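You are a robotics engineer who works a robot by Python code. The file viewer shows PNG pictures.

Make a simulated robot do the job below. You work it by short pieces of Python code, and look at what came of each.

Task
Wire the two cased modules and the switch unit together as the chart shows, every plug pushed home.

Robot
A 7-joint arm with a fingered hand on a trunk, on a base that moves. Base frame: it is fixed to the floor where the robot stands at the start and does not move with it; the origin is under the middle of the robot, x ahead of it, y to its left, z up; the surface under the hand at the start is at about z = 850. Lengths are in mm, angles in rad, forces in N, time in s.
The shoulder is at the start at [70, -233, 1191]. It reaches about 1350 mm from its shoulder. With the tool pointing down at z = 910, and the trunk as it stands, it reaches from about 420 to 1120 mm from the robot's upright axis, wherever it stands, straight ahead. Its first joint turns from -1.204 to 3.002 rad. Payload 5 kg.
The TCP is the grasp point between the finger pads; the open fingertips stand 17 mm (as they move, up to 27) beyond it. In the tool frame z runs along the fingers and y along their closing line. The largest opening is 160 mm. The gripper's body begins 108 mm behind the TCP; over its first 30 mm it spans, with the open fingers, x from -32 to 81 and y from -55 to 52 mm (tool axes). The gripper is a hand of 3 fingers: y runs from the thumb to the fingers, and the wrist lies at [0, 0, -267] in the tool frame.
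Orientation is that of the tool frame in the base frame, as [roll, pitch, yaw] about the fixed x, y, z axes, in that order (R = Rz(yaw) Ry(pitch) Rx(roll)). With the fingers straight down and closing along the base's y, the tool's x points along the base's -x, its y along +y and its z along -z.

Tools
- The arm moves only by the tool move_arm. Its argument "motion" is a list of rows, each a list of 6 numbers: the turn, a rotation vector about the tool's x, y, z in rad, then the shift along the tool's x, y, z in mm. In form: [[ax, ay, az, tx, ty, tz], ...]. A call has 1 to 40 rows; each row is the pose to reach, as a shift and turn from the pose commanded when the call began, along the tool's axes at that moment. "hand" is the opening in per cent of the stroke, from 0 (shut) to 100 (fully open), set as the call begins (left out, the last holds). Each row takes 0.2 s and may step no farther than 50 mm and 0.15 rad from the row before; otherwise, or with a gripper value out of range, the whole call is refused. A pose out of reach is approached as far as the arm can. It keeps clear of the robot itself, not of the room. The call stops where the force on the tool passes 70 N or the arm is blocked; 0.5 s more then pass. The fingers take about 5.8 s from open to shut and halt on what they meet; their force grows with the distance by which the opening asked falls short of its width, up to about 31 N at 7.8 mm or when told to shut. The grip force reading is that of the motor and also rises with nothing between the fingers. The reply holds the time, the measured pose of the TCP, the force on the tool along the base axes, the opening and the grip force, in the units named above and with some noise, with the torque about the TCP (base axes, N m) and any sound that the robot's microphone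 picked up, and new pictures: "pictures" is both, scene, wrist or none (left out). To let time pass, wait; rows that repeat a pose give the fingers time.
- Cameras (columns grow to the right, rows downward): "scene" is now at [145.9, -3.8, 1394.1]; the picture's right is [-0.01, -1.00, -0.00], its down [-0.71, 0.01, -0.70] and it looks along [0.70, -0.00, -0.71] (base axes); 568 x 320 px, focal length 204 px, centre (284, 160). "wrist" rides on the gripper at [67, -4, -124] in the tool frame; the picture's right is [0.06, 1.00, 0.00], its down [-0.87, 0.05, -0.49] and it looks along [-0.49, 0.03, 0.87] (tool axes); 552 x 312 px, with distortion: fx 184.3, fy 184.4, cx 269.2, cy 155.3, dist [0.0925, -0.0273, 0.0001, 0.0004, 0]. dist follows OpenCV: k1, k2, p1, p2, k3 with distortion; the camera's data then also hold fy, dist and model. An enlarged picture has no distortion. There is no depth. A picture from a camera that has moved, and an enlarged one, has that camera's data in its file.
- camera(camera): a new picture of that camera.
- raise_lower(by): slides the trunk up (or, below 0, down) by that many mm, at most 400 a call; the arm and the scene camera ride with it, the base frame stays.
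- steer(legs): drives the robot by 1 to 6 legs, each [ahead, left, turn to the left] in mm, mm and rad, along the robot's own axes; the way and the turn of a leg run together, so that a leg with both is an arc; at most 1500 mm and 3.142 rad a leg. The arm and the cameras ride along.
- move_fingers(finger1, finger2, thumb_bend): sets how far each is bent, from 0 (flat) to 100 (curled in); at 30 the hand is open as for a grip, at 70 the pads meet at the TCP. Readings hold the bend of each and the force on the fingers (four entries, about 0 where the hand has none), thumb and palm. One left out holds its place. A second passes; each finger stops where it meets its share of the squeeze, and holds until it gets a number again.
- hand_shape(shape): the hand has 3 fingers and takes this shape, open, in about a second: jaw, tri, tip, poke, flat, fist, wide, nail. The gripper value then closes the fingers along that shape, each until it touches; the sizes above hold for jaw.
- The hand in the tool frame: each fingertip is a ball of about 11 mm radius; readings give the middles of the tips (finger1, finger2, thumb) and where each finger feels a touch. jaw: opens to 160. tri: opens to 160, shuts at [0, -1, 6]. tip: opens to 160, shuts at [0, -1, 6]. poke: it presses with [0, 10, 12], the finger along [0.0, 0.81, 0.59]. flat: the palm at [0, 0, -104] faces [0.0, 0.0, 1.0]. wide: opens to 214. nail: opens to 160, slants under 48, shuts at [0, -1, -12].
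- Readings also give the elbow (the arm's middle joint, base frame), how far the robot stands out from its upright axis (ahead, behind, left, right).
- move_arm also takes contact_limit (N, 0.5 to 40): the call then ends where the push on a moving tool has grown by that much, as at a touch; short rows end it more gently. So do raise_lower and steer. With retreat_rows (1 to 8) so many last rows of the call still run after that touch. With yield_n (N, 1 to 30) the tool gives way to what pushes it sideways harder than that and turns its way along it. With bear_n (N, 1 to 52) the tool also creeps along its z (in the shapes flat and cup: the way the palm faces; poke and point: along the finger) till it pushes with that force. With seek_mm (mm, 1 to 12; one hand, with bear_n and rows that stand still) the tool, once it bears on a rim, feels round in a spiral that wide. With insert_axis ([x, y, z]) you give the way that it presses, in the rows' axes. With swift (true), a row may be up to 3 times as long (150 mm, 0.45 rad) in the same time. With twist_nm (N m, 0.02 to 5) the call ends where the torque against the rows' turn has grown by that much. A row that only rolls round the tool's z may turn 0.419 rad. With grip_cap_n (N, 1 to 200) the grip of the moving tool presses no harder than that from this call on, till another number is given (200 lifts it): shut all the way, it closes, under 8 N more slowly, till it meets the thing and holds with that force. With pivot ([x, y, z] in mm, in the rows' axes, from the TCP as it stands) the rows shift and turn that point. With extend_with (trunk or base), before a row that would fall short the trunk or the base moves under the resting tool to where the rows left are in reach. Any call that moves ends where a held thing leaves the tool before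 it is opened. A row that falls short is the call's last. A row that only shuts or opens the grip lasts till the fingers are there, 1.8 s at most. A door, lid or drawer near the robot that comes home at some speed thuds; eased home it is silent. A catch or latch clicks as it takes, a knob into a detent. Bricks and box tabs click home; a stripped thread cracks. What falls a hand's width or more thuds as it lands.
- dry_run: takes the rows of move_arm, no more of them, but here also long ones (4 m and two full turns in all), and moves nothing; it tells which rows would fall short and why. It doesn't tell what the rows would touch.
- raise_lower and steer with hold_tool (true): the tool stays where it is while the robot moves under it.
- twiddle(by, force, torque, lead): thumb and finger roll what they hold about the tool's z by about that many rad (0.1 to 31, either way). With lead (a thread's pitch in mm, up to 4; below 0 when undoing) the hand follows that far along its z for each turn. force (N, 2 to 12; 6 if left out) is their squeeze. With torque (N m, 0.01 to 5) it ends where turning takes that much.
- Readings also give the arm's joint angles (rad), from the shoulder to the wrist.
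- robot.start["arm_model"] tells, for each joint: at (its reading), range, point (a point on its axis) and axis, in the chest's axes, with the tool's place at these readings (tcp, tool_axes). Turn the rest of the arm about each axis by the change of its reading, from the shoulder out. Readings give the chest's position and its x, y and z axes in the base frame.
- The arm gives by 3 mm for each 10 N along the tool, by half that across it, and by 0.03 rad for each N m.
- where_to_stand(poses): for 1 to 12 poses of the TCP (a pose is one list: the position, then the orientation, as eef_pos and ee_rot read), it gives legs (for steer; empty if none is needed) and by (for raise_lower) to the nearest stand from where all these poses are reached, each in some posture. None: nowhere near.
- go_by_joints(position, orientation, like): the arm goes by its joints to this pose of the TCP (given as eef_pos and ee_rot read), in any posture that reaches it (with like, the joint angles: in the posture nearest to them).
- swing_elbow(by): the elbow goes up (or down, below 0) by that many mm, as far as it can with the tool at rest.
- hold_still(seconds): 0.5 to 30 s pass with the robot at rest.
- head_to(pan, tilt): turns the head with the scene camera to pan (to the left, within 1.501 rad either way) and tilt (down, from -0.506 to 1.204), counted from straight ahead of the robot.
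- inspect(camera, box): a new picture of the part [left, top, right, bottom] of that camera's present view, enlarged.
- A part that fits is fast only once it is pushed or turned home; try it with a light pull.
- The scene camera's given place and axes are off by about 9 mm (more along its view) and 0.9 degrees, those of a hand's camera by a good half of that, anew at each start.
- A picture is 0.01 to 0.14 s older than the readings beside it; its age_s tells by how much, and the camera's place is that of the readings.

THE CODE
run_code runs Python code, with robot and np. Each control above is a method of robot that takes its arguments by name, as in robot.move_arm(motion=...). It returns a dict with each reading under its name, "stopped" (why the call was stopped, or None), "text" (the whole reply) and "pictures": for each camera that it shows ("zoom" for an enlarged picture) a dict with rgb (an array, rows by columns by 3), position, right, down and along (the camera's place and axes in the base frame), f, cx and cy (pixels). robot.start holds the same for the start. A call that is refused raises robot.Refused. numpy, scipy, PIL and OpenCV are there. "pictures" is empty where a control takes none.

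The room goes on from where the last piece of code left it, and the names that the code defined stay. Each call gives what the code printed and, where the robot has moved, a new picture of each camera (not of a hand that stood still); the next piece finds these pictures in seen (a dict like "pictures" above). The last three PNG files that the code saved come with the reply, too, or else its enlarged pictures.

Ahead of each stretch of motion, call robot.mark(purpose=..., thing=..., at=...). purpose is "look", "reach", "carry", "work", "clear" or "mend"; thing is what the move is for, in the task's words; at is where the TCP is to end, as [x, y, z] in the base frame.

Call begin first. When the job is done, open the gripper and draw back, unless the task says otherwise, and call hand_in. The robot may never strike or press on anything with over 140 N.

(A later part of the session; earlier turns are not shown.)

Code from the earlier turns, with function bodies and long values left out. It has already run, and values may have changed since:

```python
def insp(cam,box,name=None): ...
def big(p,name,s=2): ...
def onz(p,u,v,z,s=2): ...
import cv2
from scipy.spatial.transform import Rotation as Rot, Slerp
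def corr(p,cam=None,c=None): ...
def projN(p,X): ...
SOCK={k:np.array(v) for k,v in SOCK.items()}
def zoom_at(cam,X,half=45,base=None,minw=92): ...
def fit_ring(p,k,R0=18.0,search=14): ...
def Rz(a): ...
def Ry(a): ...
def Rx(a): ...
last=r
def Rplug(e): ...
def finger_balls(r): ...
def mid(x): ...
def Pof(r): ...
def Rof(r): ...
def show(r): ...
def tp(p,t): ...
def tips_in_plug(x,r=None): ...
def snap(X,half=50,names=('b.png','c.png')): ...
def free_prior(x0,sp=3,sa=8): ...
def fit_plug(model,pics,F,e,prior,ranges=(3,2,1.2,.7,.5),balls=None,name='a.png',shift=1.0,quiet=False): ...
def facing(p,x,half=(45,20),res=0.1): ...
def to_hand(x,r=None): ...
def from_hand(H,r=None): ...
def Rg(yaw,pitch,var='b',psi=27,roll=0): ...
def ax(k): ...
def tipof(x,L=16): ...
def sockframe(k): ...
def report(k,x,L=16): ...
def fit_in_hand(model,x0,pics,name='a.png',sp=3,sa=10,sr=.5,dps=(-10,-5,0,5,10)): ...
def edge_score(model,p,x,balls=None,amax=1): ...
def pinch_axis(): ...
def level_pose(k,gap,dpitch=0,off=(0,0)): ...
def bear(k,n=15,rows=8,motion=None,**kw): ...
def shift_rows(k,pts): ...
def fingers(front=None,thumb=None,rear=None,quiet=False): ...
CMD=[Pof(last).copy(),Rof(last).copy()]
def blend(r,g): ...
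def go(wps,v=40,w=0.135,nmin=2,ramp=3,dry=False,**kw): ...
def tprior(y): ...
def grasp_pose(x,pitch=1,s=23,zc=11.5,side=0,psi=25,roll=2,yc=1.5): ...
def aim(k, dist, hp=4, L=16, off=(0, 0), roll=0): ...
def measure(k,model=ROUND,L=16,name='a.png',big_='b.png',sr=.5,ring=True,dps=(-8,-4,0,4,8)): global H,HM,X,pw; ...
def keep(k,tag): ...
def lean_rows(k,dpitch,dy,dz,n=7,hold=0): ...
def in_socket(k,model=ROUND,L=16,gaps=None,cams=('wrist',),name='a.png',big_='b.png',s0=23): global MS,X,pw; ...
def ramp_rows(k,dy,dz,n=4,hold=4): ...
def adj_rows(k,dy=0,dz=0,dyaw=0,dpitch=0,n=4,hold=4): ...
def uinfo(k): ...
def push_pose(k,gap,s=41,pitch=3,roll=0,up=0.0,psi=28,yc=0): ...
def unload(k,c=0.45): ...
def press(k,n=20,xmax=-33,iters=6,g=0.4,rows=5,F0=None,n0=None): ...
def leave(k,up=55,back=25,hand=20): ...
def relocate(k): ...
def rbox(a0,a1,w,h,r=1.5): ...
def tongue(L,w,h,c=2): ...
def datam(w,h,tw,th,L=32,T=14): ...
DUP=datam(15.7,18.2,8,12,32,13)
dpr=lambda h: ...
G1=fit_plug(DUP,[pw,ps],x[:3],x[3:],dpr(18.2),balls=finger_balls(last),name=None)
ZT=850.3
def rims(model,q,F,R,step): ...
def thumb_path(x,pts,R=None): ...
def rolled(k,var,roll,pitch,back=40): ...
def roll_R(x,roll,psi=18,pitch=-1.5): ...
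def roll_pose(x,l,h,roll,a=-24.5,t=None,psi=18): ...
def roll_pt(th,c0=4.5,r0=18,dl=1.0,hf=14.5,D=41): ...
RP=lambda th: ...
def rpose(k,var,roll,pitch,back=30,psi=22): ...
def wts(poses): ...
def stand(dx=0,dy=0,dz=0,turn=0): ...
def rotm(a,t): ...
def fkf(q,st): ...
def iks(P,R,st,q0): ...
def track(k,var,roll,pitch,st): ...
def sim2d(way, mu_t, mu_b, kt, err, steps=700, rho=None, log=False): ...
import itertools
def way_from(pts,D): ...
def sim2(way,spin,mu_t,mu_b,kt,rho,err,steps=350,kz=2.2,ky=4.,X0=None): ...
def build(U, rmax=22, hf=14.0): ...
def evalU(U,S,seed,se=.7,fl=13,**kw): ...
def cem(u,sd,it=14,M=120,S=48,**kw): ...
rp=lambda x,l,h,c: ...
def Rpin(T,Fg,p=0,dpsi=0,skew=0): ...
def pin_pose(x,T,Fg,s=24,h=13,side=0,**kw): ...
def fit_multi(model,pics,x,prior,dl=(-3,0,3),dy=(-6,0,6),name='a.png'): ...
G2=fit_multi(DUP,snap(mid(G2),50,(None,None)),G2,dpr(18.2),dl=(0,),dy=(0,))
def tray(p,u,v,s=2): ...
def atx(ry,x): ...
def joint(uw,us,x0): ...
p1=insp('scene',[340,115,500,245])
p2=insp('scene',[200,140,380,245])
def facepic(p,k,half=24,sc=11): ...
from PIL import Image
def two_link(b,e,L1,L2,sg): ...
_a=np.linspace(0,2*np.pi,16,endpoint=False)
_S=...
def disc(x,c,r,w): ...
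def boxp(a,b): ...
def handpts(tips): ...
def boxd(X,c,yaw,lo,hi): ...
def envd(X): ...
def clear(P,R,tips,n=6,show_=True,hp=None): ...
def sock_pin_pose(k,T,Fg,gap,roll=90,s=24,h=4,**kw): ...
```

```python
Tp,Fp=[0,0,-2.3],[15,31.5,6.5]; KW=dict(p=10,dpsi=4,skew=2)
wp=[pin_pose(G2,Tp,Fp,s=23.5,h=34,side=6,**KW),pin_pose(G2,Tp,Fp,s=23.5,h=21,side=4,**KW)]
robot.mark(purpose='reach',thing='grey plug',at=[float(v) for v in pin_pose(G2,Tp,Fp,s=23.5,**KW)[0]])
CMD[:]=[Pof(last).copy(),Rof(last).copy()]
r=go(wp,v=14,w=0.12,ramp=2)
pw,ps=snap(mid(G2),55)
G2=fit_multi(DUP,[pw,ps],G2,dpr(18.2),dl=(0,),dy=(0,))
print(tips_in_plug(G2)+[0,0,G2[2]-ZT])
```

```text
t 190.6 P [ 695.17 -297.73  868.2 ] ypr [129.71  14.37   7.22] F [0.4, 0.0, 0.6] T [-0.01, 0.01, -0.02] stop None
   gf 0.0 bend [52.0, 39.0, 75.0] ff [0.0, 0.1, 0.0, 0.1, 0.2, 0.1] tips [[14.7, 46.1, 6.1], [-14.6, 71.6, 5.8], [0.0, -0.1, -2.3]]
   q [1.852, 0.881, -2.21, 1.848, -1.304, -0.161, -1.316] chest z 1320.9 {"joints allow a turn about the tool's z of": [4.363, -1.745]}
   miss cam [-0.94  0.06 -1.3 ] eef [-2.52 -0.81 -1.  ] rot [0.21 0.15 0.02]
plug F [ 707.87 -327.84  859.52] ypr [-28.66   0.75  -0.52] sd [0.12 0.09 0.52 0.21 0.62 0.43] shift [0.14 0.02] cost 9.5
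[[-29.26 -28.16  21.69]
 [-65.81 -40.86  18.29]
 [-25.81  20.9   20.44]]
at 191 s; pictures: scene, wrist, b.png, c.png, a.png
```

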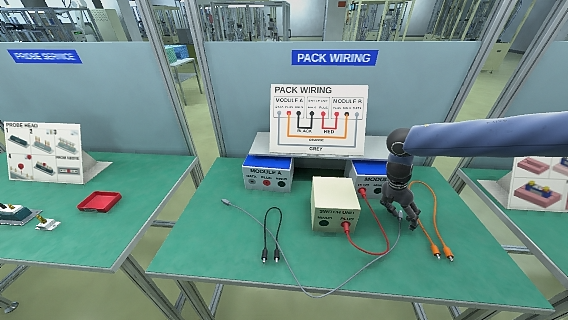

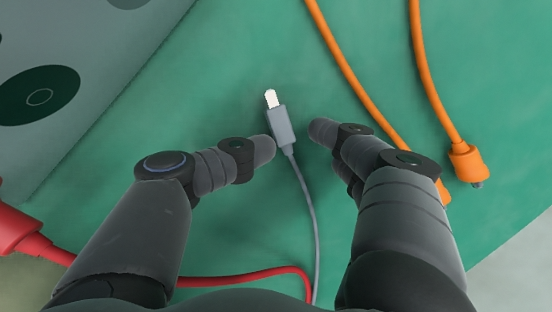

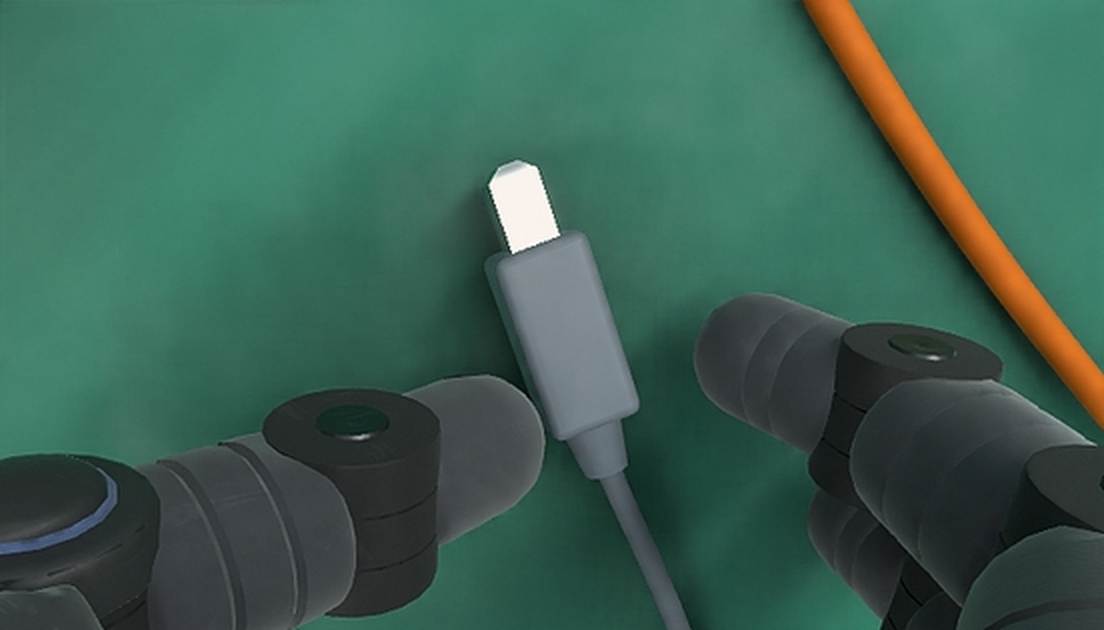

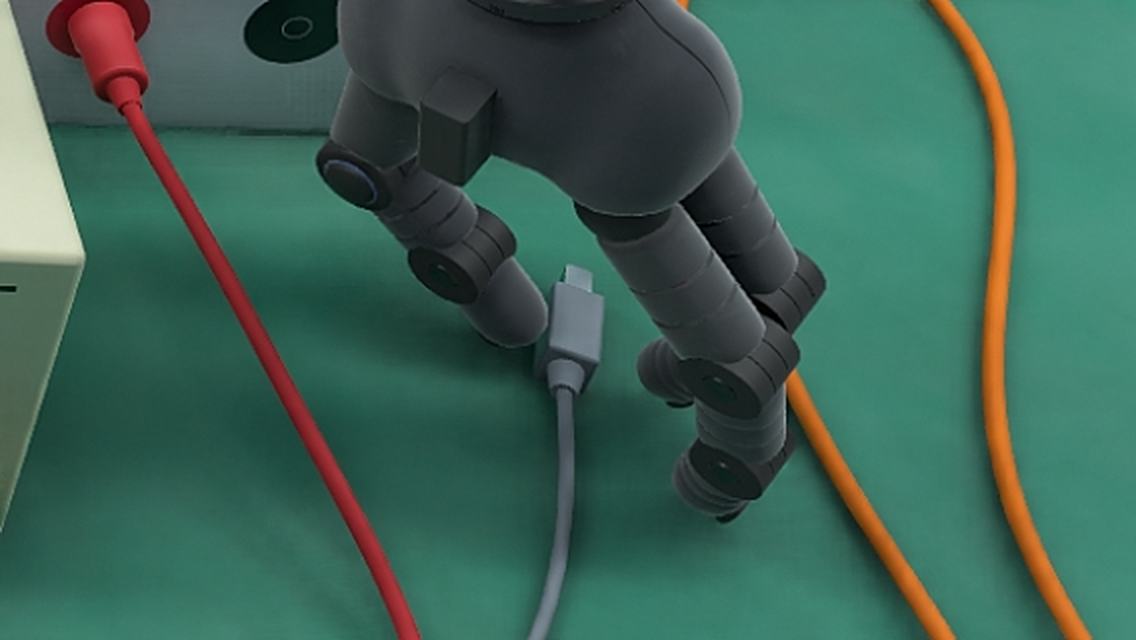

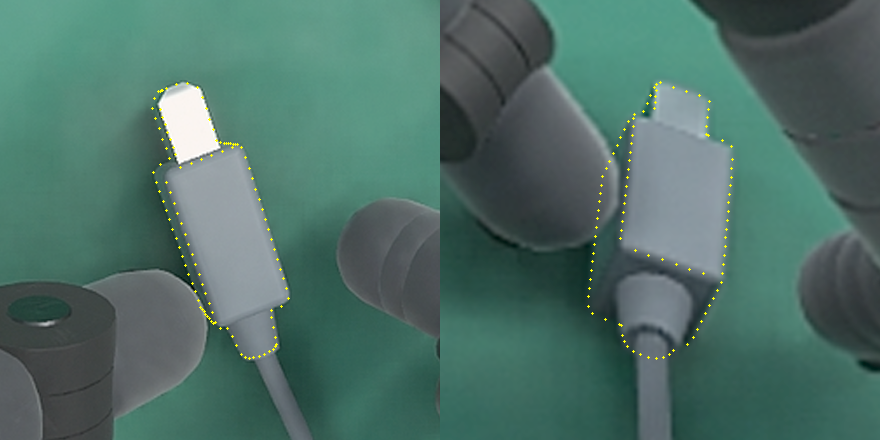

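```python
KW=dict(p=10,dpsi=4,skew=0.5)
r=go([pin_pose(G2,Tp,Fp,s=22.5,h=12.5,side=2.2,**KW)],v=3,w=0.05,ramp=1,contact_limit=2.5)
print(tips_in_plug(G2)+[0,0,G2[2]-ZT])
r=fingers(front=63,thumb=78)
print(tips_in_plug(G2)+[0,0,G2[2]-ZT])
pw,ps=snap(mid(G2),55)
X=fit_multi(DUP,[pw,ps],G2,lambda y:np.array([(y[2]-ZT-9.1)/2,y[4]/4,y[5]/8]),dl=(-2,0,2),dy=(0,))
print(tips_in_plug(X))
```

```text
t 192.1 P [ 693.81 -297.85  865.99] ypr [129.96  14.94   8.15] F [-2.0, -0.3, 6.8] T [0.02, 0.05, -0.01] stop stopped in row 4: the force on the tool changed by as much as was asked; the commanded pose now lies on the row's line, as far along as the tool got
   gf 3.7 bend [52.0, 39.0, 73.0] ff [0.0, 0.0, 0.0, 0.1, 7.2, 0.1] tips [[14.7, 46.1, 6.1], [-14.6, 71.6, 5.8], [-0.6, -0.2, -0.3]]
   q [1.843, 0.869, -2.211, 1.841, -1.312, -0.168, -1.311] chest z 1321.0 {'touch': [None, None, [-7.6, -0.3, 13.6]], "joints allow a turn about the tool's z of": [4.363, -1.745], 'stopped in row 4': "the force on the tool changed by as much as was asked; the commanded pose now lies on the row's line, as far along as the tool got"}
   miss cam [-3.01  1.61  5.45] eef [-2.11  2.46  5.46] rot [ 0.51 -0.24  0.35]
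[[-30.42 -28.86  20.37]
 [-66.95 -41.63  17.07]
 [-27.15  20.03  16.15]]
t 193.4 P [ 694.24 -299.47  864.37] ypr [129.99  15.02   8.2 ] F [-0.7, 0.6, 5.7] T [-0.01, -0.01, 0.01] stop None
   gf 9.5 bend [60.0, 39.0, 72.0] ff [8.2, 0.0, 0.1, 0.0, 11.5, 0.0] tips [[15.2, 30.1, 9.4], [-14.6, 71.6, 5.8], [-0.2, 1.7, 0.4]]
   q [1.843, 0.869, -2.213, 1.84, -1.312, -0.169, -1.312] chest z 1320.9 {'mean force': [-0.79, 0.08, 3.43], 'touch': [[11.6, 23.1, 7.6], None, [2.8, 7.6, 5.4]]}
[[-21.96 -16.46  13.45]
 [-65.8  -42.86  15.47]
 [-26.28  16.79  14.21]]
plug F [ 709.17 -325.79  858.44] ypr [-23.28  -1.68  -2.13] sd [0.15 0.11 0.76 0.33 0.99 0.67] shift [-0.93 -0.15] cost 7.6
[[-23.99 -16.72   4.33]
 [-70.16 -38.89   4.41]
 [-25.2   16.79   4.99]]
at 193 s; pictures: scene, wrist, b.png, c.png, a.png
```

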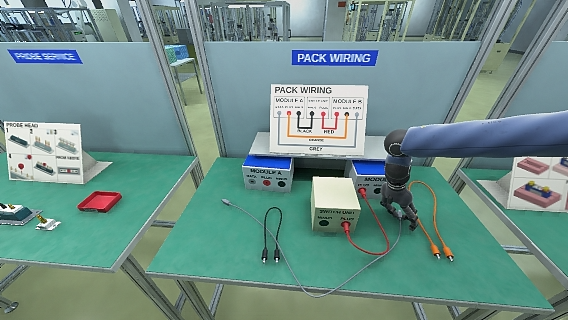

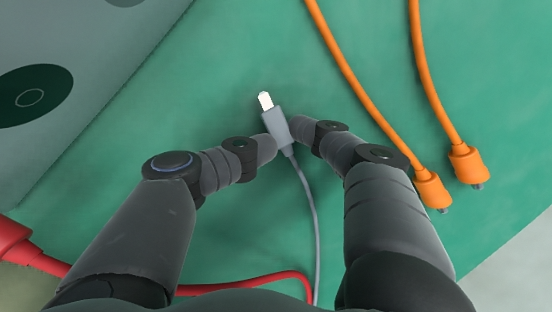

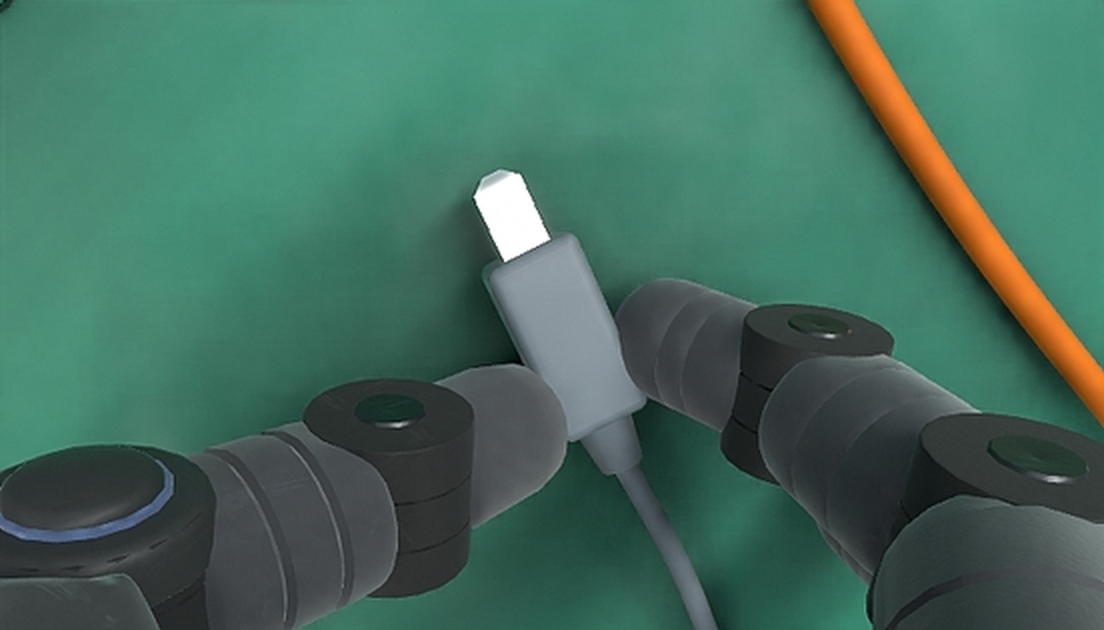

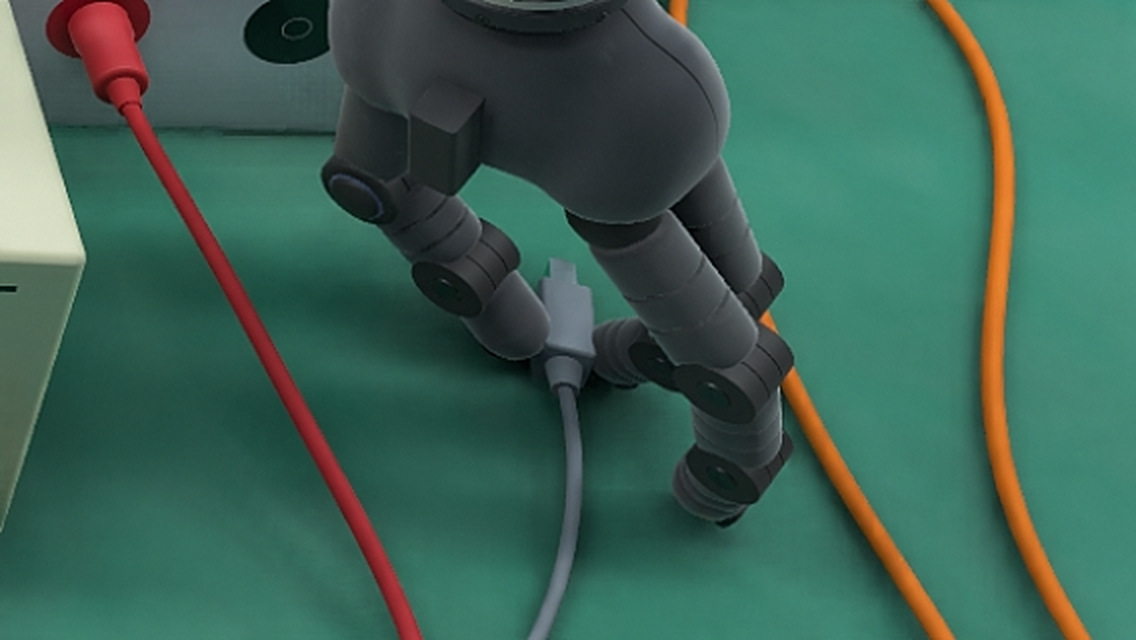

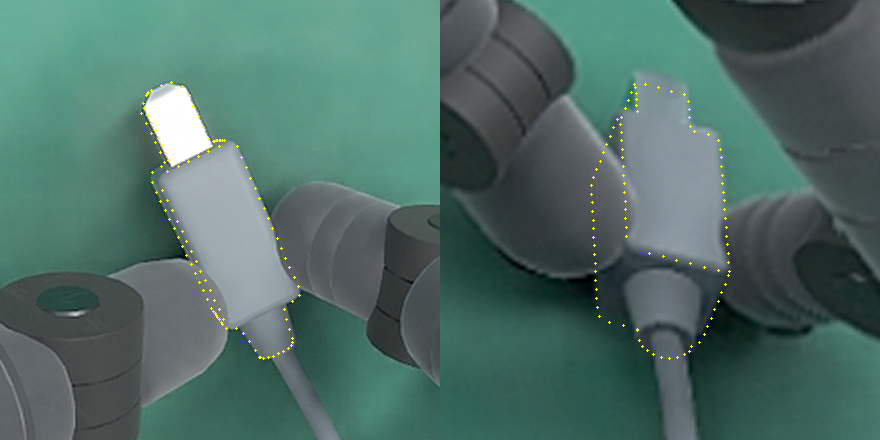

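```python
H=to_hand(X); HM=pinch_axis()[1]
def hand_for(F,Rp): R=Rp@H[1].T; return np.array(F,float)-R@H[0],R
def at_sock(k,dist,roll=90,L=13,off=(0,0),dyaw=0,pitch=0):
    Rp=sockframe(k)@Rplug([dyaw,pitch,roll]); return hand_for(SOCK[k]+sockframe(k)@np.array([-dist,off[0],off[1]])-Rp[:,0]*L,Rp)
wp=[hand_for(X[:3]+[1,0,14],Rplug([X[3]+1,0,5])),hand_for([730,-324,905],Rplug([-12,0,48]))]
print(go(wp+[at_sock('Bd',15)],dry=True))
robot.mark(purpose='carry',thing='grey plug to the data socket of module B',at=[float(v) for v in at_sock('Bd',0)[0]])
r=go(wp,v=12,w=0.11,ramp=2)
pw,ps=snap(mid(from_hand(H)),55)
```

```text
15 every row is in reach
True
t 196.5 P [ 711.1  -311.88  919.55] ypr [137.54  -8.54 -36.1 ] F [-0.8, 0.6, -0.3] T [0.01, -0.02, 0.0] stop None
   gf 5.6 bend [61.0, 39.0, 70.0] ff [6.2, 0.0, 0.0, 0.1, 6.1, 0.1] tips [[15.2, 28.0, 8.2], [-14.6, 71.6, 5.8], [-0.7, -2.3, 2.0]]
   q [1.792, 1.344, -2.072, 1.796, -0.73, 0.328, -1.829] chest z 1322.9 {'touch': [[12.4, 20.4, 7.5], None, [3.9, 6.5, 1.5]], "joints allow a turn about the tool's z of": [4.887, -1.222]}
   miss cam [ 3.26 -0.47 -2.83] eef [ 2.85 -0.09 -2.17] rot [-0.31  0.08 -0.25]
at 197 s; pictures: scene, wrist, b.png, c.png
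```

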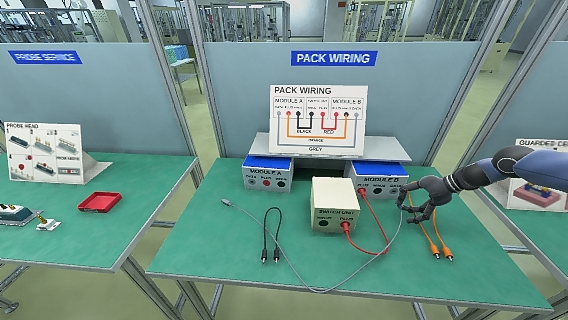

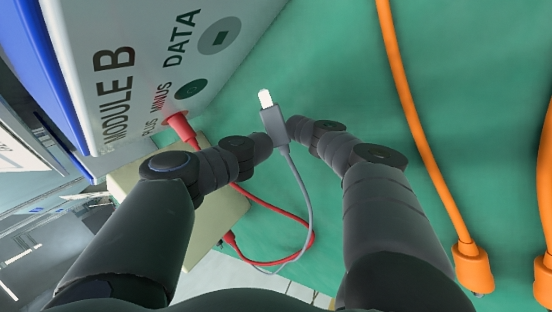

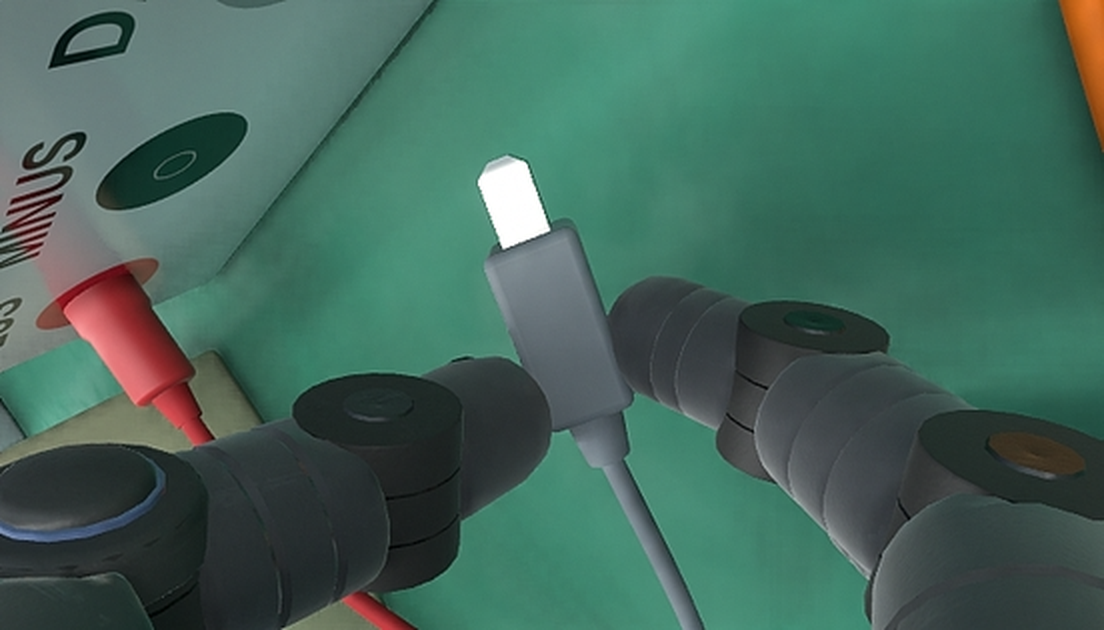

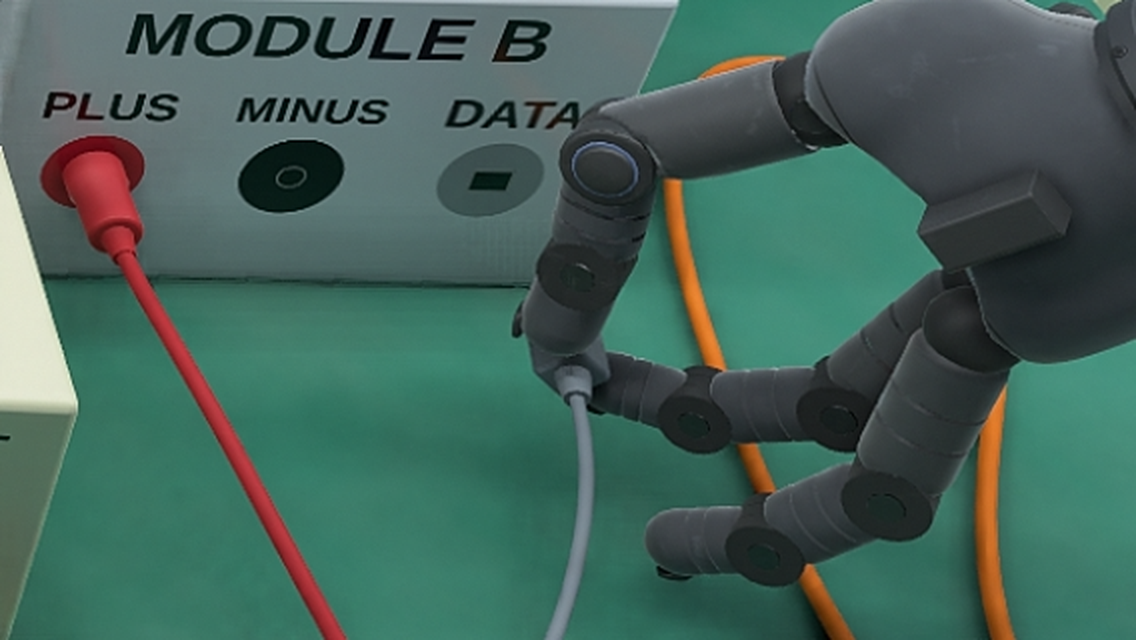

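```python
def meas_data(name='a.png',rolls=(-15,0,10),names=(None,None),cams=2):
    global H,HM,X,pw,ps
    m=pinch_axis()[1]; x0=from_hand((H[0]+m-HM,H[1])); pw,ps=snap(mid(x0),50,names); B=finger_balls(last); R0=Rplug(x0[3:]); c0=x0[:3]-R0[:,0]*22; best=None
    pr=lambda y:np.r_[(y[:3]-Rplug(y[3:])[:,0]*22-c0)/2,(y[3:5]-x0[3:5])/10,(y[5]-x0[5])/25]; pics=[pw,ps][:cams]
    for dr in rolls:
        for dp in (-6,0,6):
            R=R0@Rx(dr)@Ry(dp); e=Rot.from_matrix(R).as_euler('ZYX',degrees=True)*[1,-1,1]
            x=fit_plug(DUP,pics,c0+R[:,0]*22,e,pr,ranges=(3,2,1.2,.7,.5),balls=B,name=None,quiet=True); s=edge_score(DUP,pw,x,B)
            if best is None or s>best[0]: best=(s,x)
    X=fit_plug(DUP,pics,best[1][:3],best[1][3:],pr,ranges=(1.2,.7,.5),balls=B,name=name); H=to_hand(X); HM=m
    print('score %.2f tips in plug'%best[0],[(H[1].T@(np.array(t)-H[0])).round(1) for t in last['fingertips']])
meas_data()
p2=insp('scene',[200,180,420,310]); big(p2,'b.png')
p3=zoom_at('scene',mid(G1),40); big(p3,'c.png')
```

```text
plug F [ 734.64 -324.77  900.67] ypr [-16.57  -0.71  38.1 ] sd [0.13 0.46 0.53 0.52 0.66 0.73] shift [-0.46 -0.21] cost 9.2
score 2.17 tips in plug [array([-23.5, -16.2,   4.4]), array([-68.9, -42.9,   0.4]), array([-25.8,  18.2,   9.1])]
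at 197 s; pictures: a.png, b.png, c.png
```

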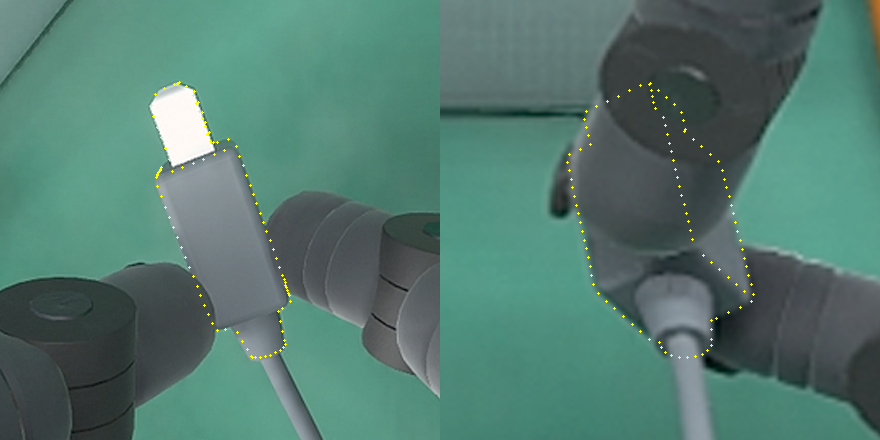

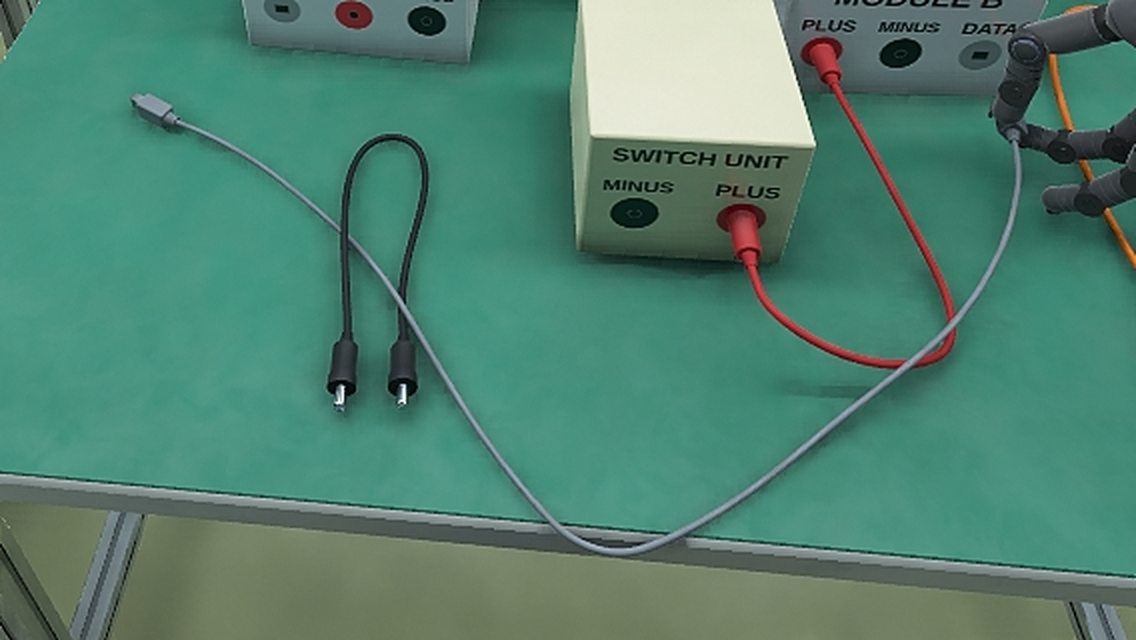

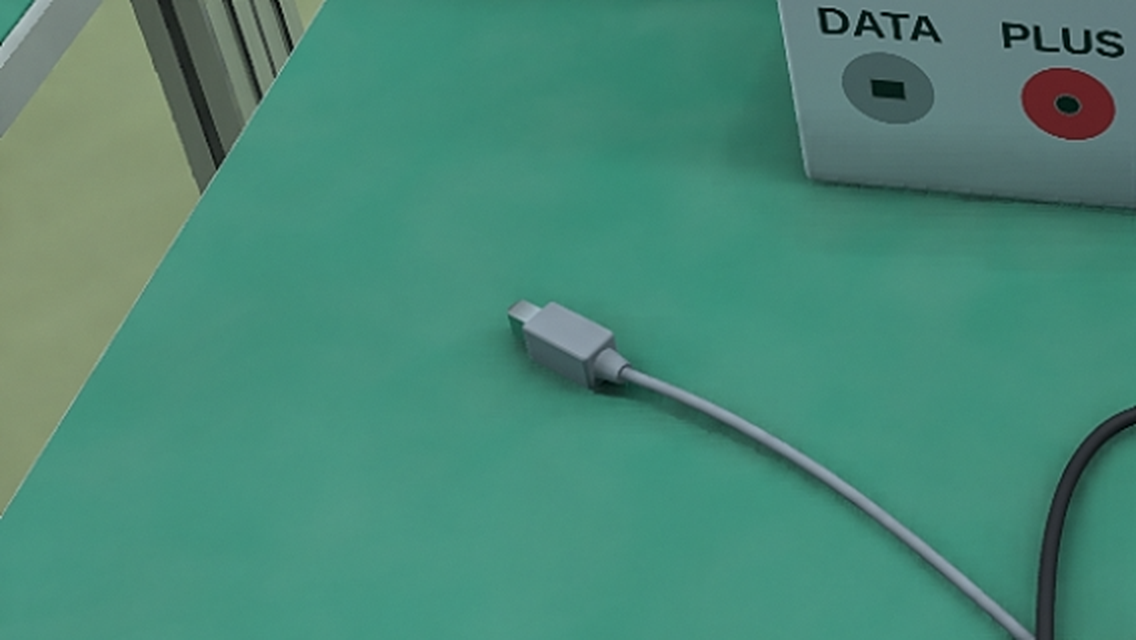

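```python
def avgft(n=40):
    rs=[robot.camera(camera='wrist') for _ in range(n)]
    F=np.array([q['force'] for q in rs]); T=np.array([q['ft_torque'] for q in rs]); return F.mean(0),T.mean(0)*1000,F.std(0),T.std(0)*1000,rs[-1]['time_s']
q=robot.camera(camera='wrist'); print(q.keys())
if 'force' in q: print(avgft(30))
```

```text
dict_keys(['stopped', 'text', 'taken', 'pictures'])
at 197 s; pictures: none, as the robot has not moved
```

```python
r=fingers(thumb=80.5,rear=52)
meas_data(names=('b.png','c.png'),rolls=(-8,3,14))
```

```text
t 197.4 P [ 711.07 -311.97  919.75] ypr [137.53  -8.53 -36.13] F [-0.3, 0.3, -0.1] T [0.0, -0.04, -0.01] stop None
   gf 7.6 bend [60.0, 52.0, 75.0] ff [7.7, 0.0, 0.0, 0.0, 7.5, 0.1] tips [[15.2, 28.7, 7.7], [-14.8, 47.1, 6.1], [-0.5, 0.9, -4.0]]
   q [1.792, 1.346, -2.072, 1.796, -0.73, 0.328, -1.829] chest z 1322.9 {'mean force': [0.07, 0.14, -0.26], 'touch': [[12.3, 23.3, 4.8], None, [4.6, 9.0, 1.0]]}
plug F [ 732.95 -324.39  906.01] ypr [-11.15   3.48  58.17] sd [0.11 0.41 0.43 0.37 0.45 0.67] shift [-0.44 -0.05] cost 6.9
score 2.12 tips in plug [array([-24.3, -15.8,   6.7]), array([-59.3, -16.9,   2.9]), array([-24.5,  18.1,   4.9])]
at 197 s; pictures: scene, wrist, b.png, c.png, a.png
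```

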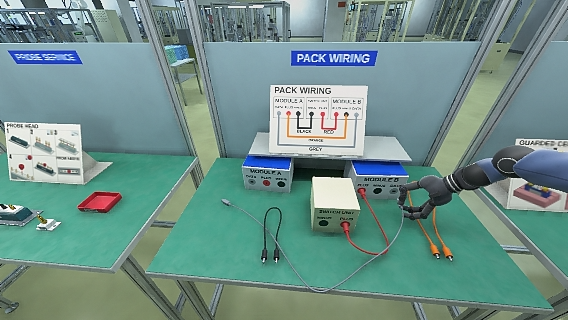

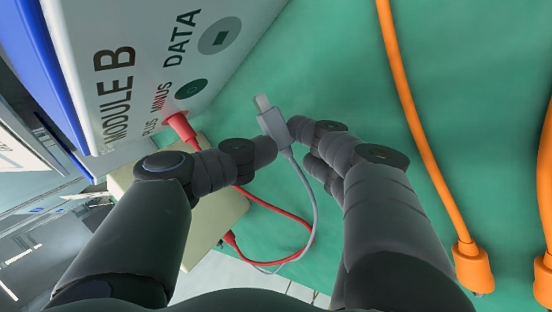

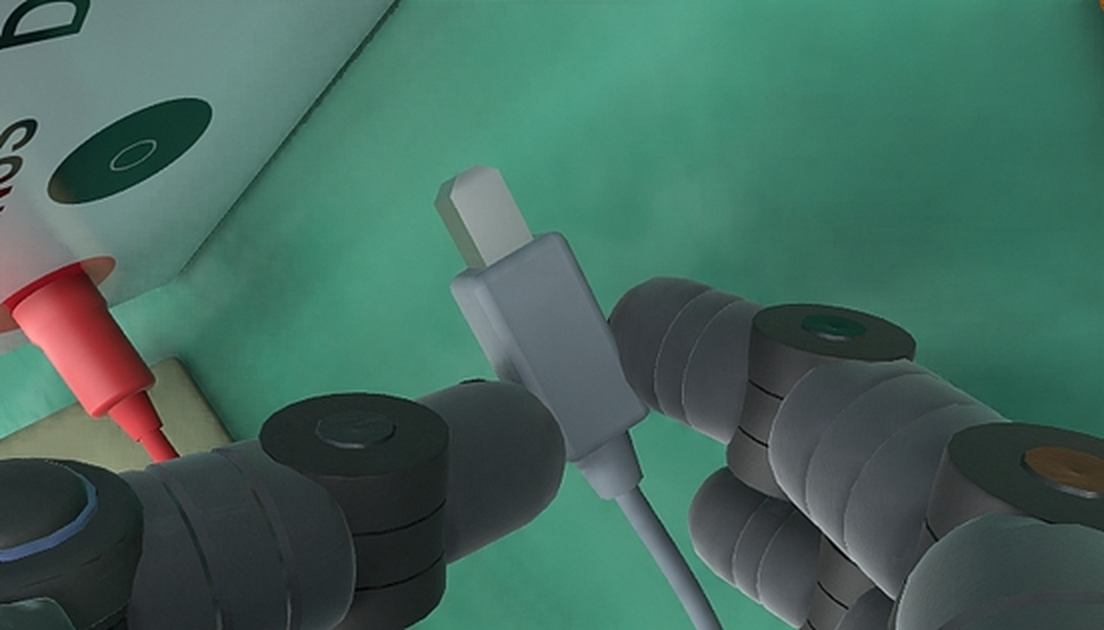

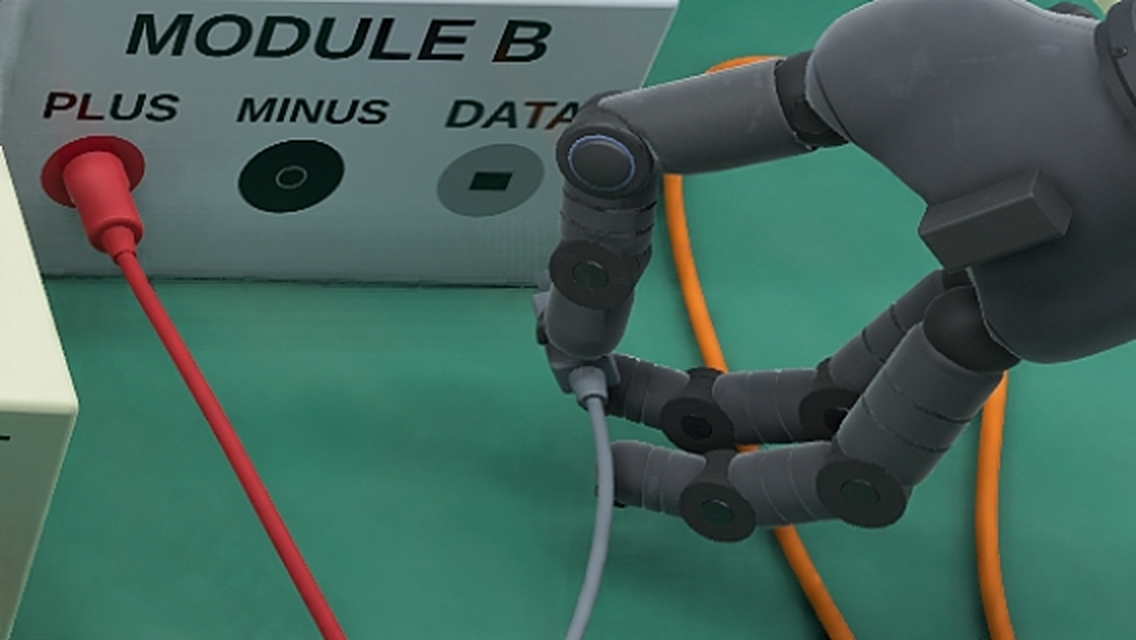

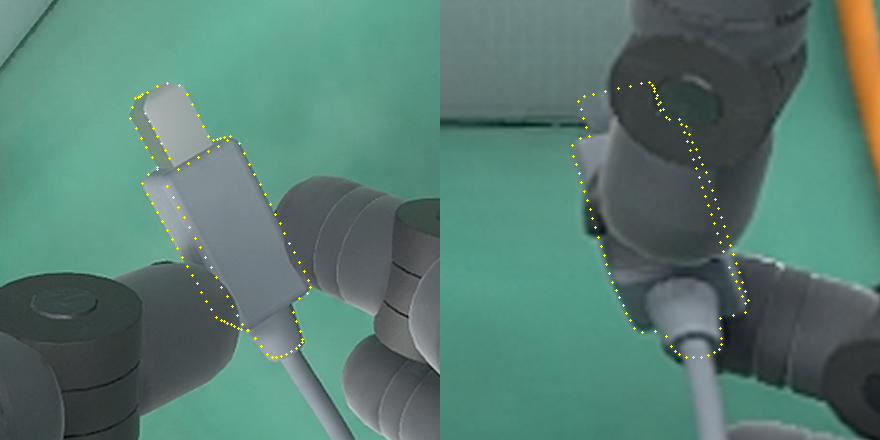

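```python
for d in (7,0,-6): clear(*at_sock('Bd',d),last['fingertips'])
r=go([at_sock('Bd',22,roll=82),at_sock('Bd',7)],v=10,w=0.1,ramp=2,contact_limit=None) if False else go([at_sock('Bd',22,roll=82),at_sock('Bd',7)],v=10,w=0.1,ramp=2)
meas_data(names=('b.png','c.png'),rolls=(-8,0,6)); report('Bd',X,13)
def ring_off(k,p=None):
    p=p or zoom_at('wrist',SOCK[k]-ax(k)*8,42); uv,q,R_,Xr,vis=fit_ring(p,k); o=sockframe(k).T@(Xr-SOCK[k]); print('  ring q %.2f R %.2f'%(q,R_),o,p['cam']); return o
ring_off('Bd'); clear(Pof(r),Rof(r),r['fingertips']);
```

```text
[(6.8, 'thj2', 'B'), (11.1, 'thprox', 'B'), (18.5, 'f1j1', 'bench'), (21.7, 'thj1', 'B'), (22.3, 'f2j1', 'bench'), (22.8, 'f1j2', 'bench')]
    [(-0.2, 'thj2', 'B'), (4.1, 'thprox', 'B'), (14.7, 'thj1', 'B'), (18.5, 'f1j1', 'bench'), (22.3, 'f2j1', 'bench'), (22.8, 'f1j2', 'bench')]
    [(-6.2, 'thj2', 'B'), (-1.9, 'thprox', 'B'), (8.7, 'thj1', 'B'), (18.5, 'f1j1', 'bench'), (20.8, 'thtip', 'B'), (21.6, 'f1tip', 'B')]
t 200.0 P [ 750.51 -326.26  920.15] ypr [155.17 -26.12 -64.34] F [-0.4, 0.0, 0.0] T [-0.01, -0.04, -0.02] stop None
   gf 6.8 bend [60.0, 52.0, 75.0] ff [7.5, 0.0, 0.0, 0.1, 7.3, 0.0] tips [[15.2, 28.7, 7.7], [-14.8, 47.1, 6.1], [-0.5, 0.9, -4.0]]
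   q [1.471, 1.25, -1.946, 1.405, -0.321, 1.044, -1.777] chest z 1322.9 {'touch': [[11.6, 22.9, 5.5], None, [3.9, 8.4, 0.7]], "joints allow a turn about the tool's z of": [5.411, -1.571]}
   miss cam [ 1.68 -1.4  -1.97] eef [ 1.27 -1.95 -3.12] rot [ 0.03 -0.02 -0.45]
plug F [ 773.57 -326.07  903.1 ] ypr [-4.41 -0.54 89.04] sd [0.11 0.59 0.16 0.41 0.29 0.67] shift [-1.21 -0.48] cost 8.8
score 2.81 tips in plug [array([-24. , -16.2,   7.1]), array([-59.1, -17.5,   4.1]), array([-24.6,  17.8,   6. ])]
  tip [-5.22 -1.66 -2.07] face [-18.21  -1.28  -1.95] dyaw -1.7 pitch -0.5 roll 89.0
  ring q 0.24 R 18.04 [ 0.   14.01  4.1 ] wrist
    [(5.3, 'thj2', 'B'), (9.7, 'thprox', 'B'), (16.5, 'f1j1', 'bench'), (20.0, 'thj1', 'B'), (20.3, 'f2j1', 'bench'), (20.7, 'f1j2', 'bench')]
at 200 s; pictures: scene, wrist, b.png, c.png, a.png
```

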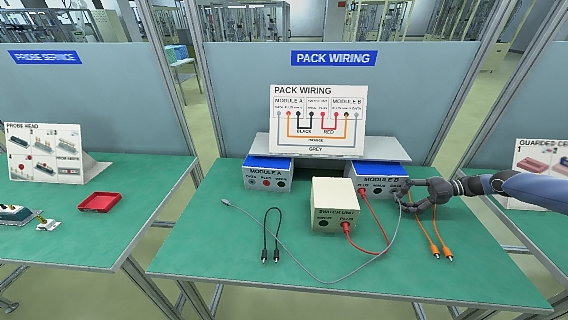

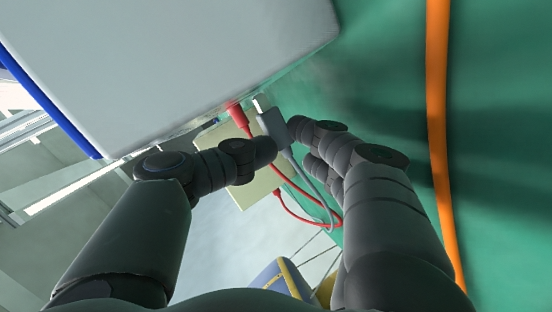

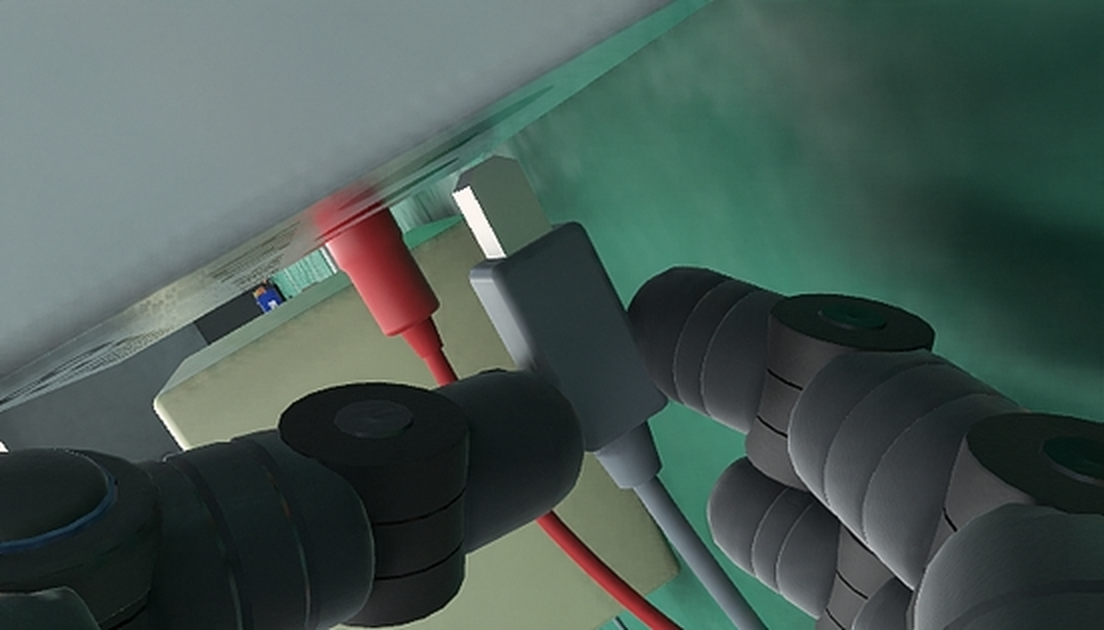

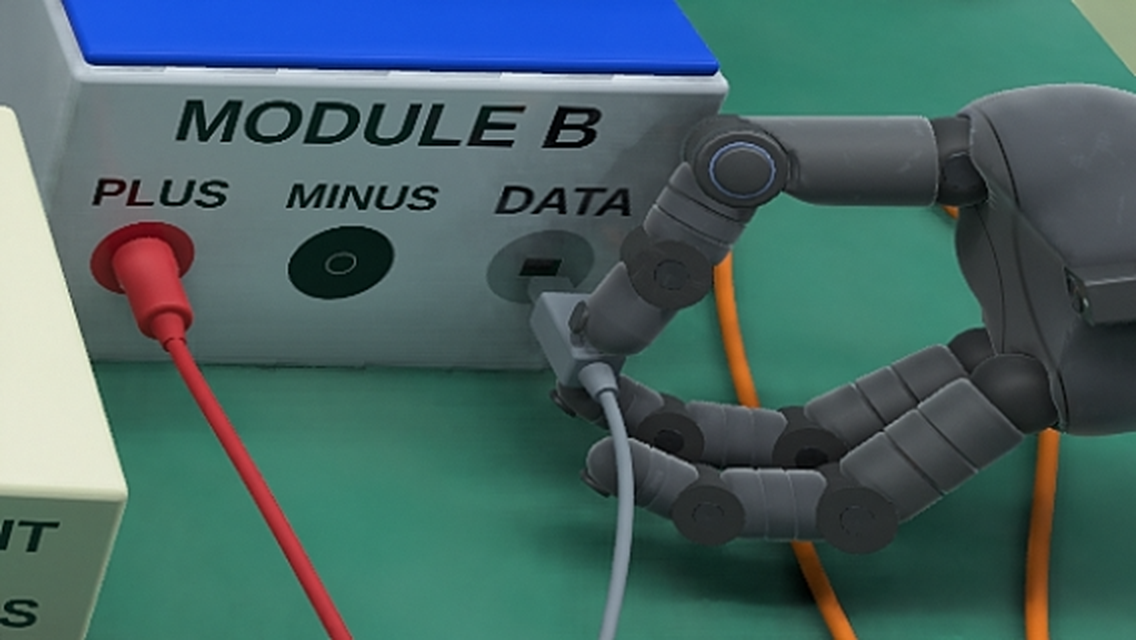

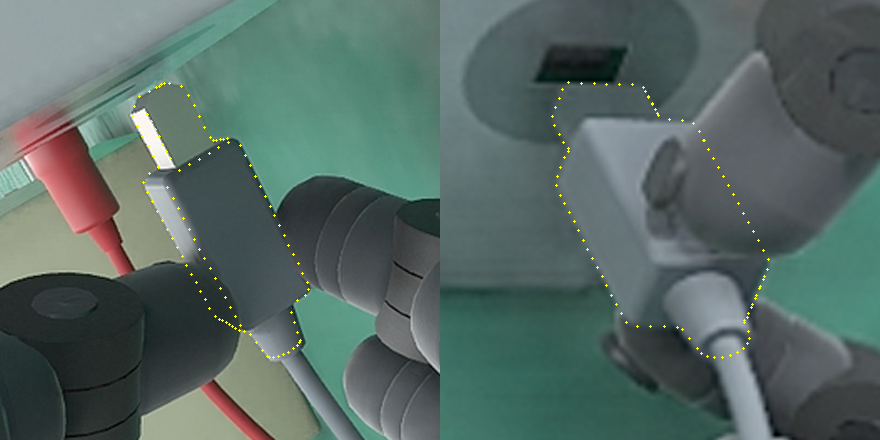

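```python
S=sockframe('Bd'); pwf=zoom_at('wrist',Pof(last)+Rof(last)@np.array([0,-30,-30.]),60); big(pwf,'b.png')
for nm,uv,w in (('K',(742,168),-13),('IP',(670,275),-11)):
    t=atx(tray(ps,*uv),w); print(nm,t.round(1),(S.T@(Pof(last)+Rof(last)@(t*[0,1,1])-SOCK['Bd'])).round(1))
hp=handpts(last['fingertips']); Y=(Pof(last)+hp['thj2']@Rof(last).T-SOCK['Bd'])@S; print(hp['thj2'].mean(0),Y.mean(0),Y[np.argsort(-Y[:,0])[:6]].round(1))
def back_pose(k,dist,dyaw=0,pitch=0,extra=0,**kw):
    P,R=at_sock(k,dist,dyaw=dyaw,pitch=pitch,**kw); c=P+R@HM; R=Rz(extra)@R; return c-R@HM,R
for dy,pt,ex in ((0,0,0),(-6,0,0),(0,5,0),(-5,4,0),(-5,4,-10),(0,0,-20),(0,3,-20),(0,0,10)):
    print(dy,pt,ex); clear(*back_pose('Bd',-6,dy,pt,ex),last['fingertips'],4)
```

```text
K [-13.  -48.8 -46.9] [-23.  -32.8  72.9]
IP [-11.  -16.1 -19.9] [-35.9 -16.5  35.9]
[ -0.5  -49.06 -46.94] [-23.26 -32.6   73.28] [[ -5.3 -29.5  75.3]
 [ -5.5 -33.7  78.1]
 [ -6.1 -26.3  71.4]
 [ -6.9 -38.5  79.2]
 [ -7.9 -24.9  66.9]
 [ -9.1 -43.   78.6]]
0 0 0
    [(-6.0, 'thj2', 'B'), (-1.8, 'thprox', 'B'), (8.8, 'thj1', 'B'), (17.6, 'f1j1', 'bench')]
-6 0 0
    [(-3.0, 'thj2', 'B'), (1.8, 'thprox', 'B'), (10.1, 'thj1', 'B'), (17.6, 'f1j1', 'bench')]
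0 5 0
    [(0.7, 'thj2', 'B'), (4.5, 'thprox', 'B'), (12.3, 'thj1', 'B'), (13.9, 'f1j1', 'bench')]
-5 4 0
    [(1.9, 'thj2', 'B'), (6.3, 'thprox', 'B'), (12.7, 'thj1', 'B'), (14.6, 'f1j1', 'bench')]
-5 4 -10
    [(6.5, 'thj2', 'B'), (11.0, 'thprox', 'B'), (14.1, 'thj1', 'B'), (14.6, 'f1j1', 'bench')]
0 0 -20
    [(3.7, 'thj2', 'B'), (8.1, 'thprox', 'B'), (12.1, 'thj1', 'B'), (17.6, 'f1j1', 'bench')]
0 3 -20
    [(7.3, 'thj2', 'B'), (11.8, 'thprox', 'B'), (13.9, 'thj1', 'B'), (15.3, 'f1j1', 'bench')]
0 0 10
    [(-9.1, 'thj2', 'B'), (-6.3, 'thprox', 'B'), (7.6, 'thj1', 'B'), (17.6, 'f1j1', 'bench')]
at 200 s; pictures: b.png
```

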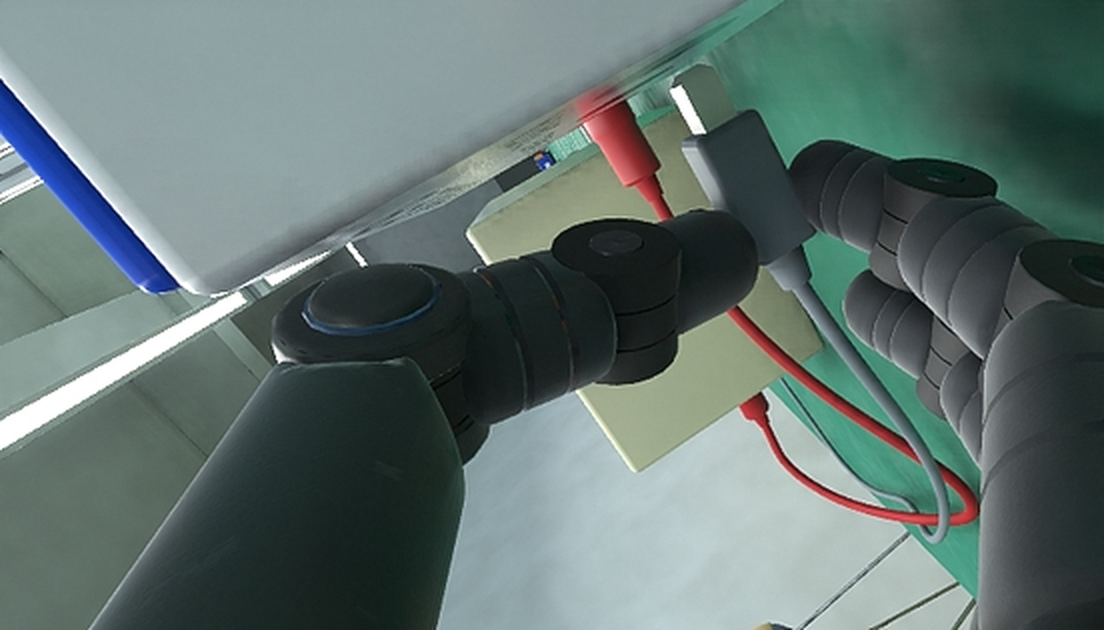

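```python
def overlay(k,pics,name='a.png',half=24,extra=None):
    V=[]
    for p in pics:
        q=corr(p); S=sockframe(k); pts=np.r_[[[0,18*np.cos(t),18*np.sin(t)] for t in _a],[[0,a,b] for a in (-6.5,6.5) for b in (-4.5,4.5)]]
        uv=projN(q,SOCK[k]+pts@S.T); c=projN(q,SOCK[k][None])[0]; h=half*q['f']/((SOCK[k]-q['position'])@q['along']); kk=280/h
        im=cv2.warpAffine(p['rgb'],np.array([[kk,0,280-kk*(c[0]-.5)],[0,kk,280-kk*(c[1]-.5)]]),(560,560),flags=cv2.INTER_CUBIC).astype(float); lo,hi=np.percentile(im,[1,97]); im=(np.clip((im-lo)/(hi-lo),0,1)*255).astype(np.uint8)
        for u in (uv-c)*kk+280: cv2.circle(im,(int(round(u[0])),int(round(u[1]))),2,(255,255,0),-1)
        if extra is not None:
            for u in (projN(q,extra)-c)*kk+280: cv2.circle(im,(int(round(u[0])),int(round(u[1]))),2,(255,0,255),-1)
        V.append(im)
    Image.fromarray(np.hstack(V)).save(name)
def dcorners(x): return x[:3]+np.array([[a,b*u,c*v] for a,b,c in ((11,4,6),(0,7.5,8.7)) for u in (-1,1) for v in (-1,1)])@Rplug(x[3:]).T
overlay('Bd',[pw,ps],extra=dcorners(X)); ring_off('Bd',ps);
```

```text
ring q 0.86 R 18.10 [0.   0.04 0.08] scene
at 200 s; pictures: a.png
```

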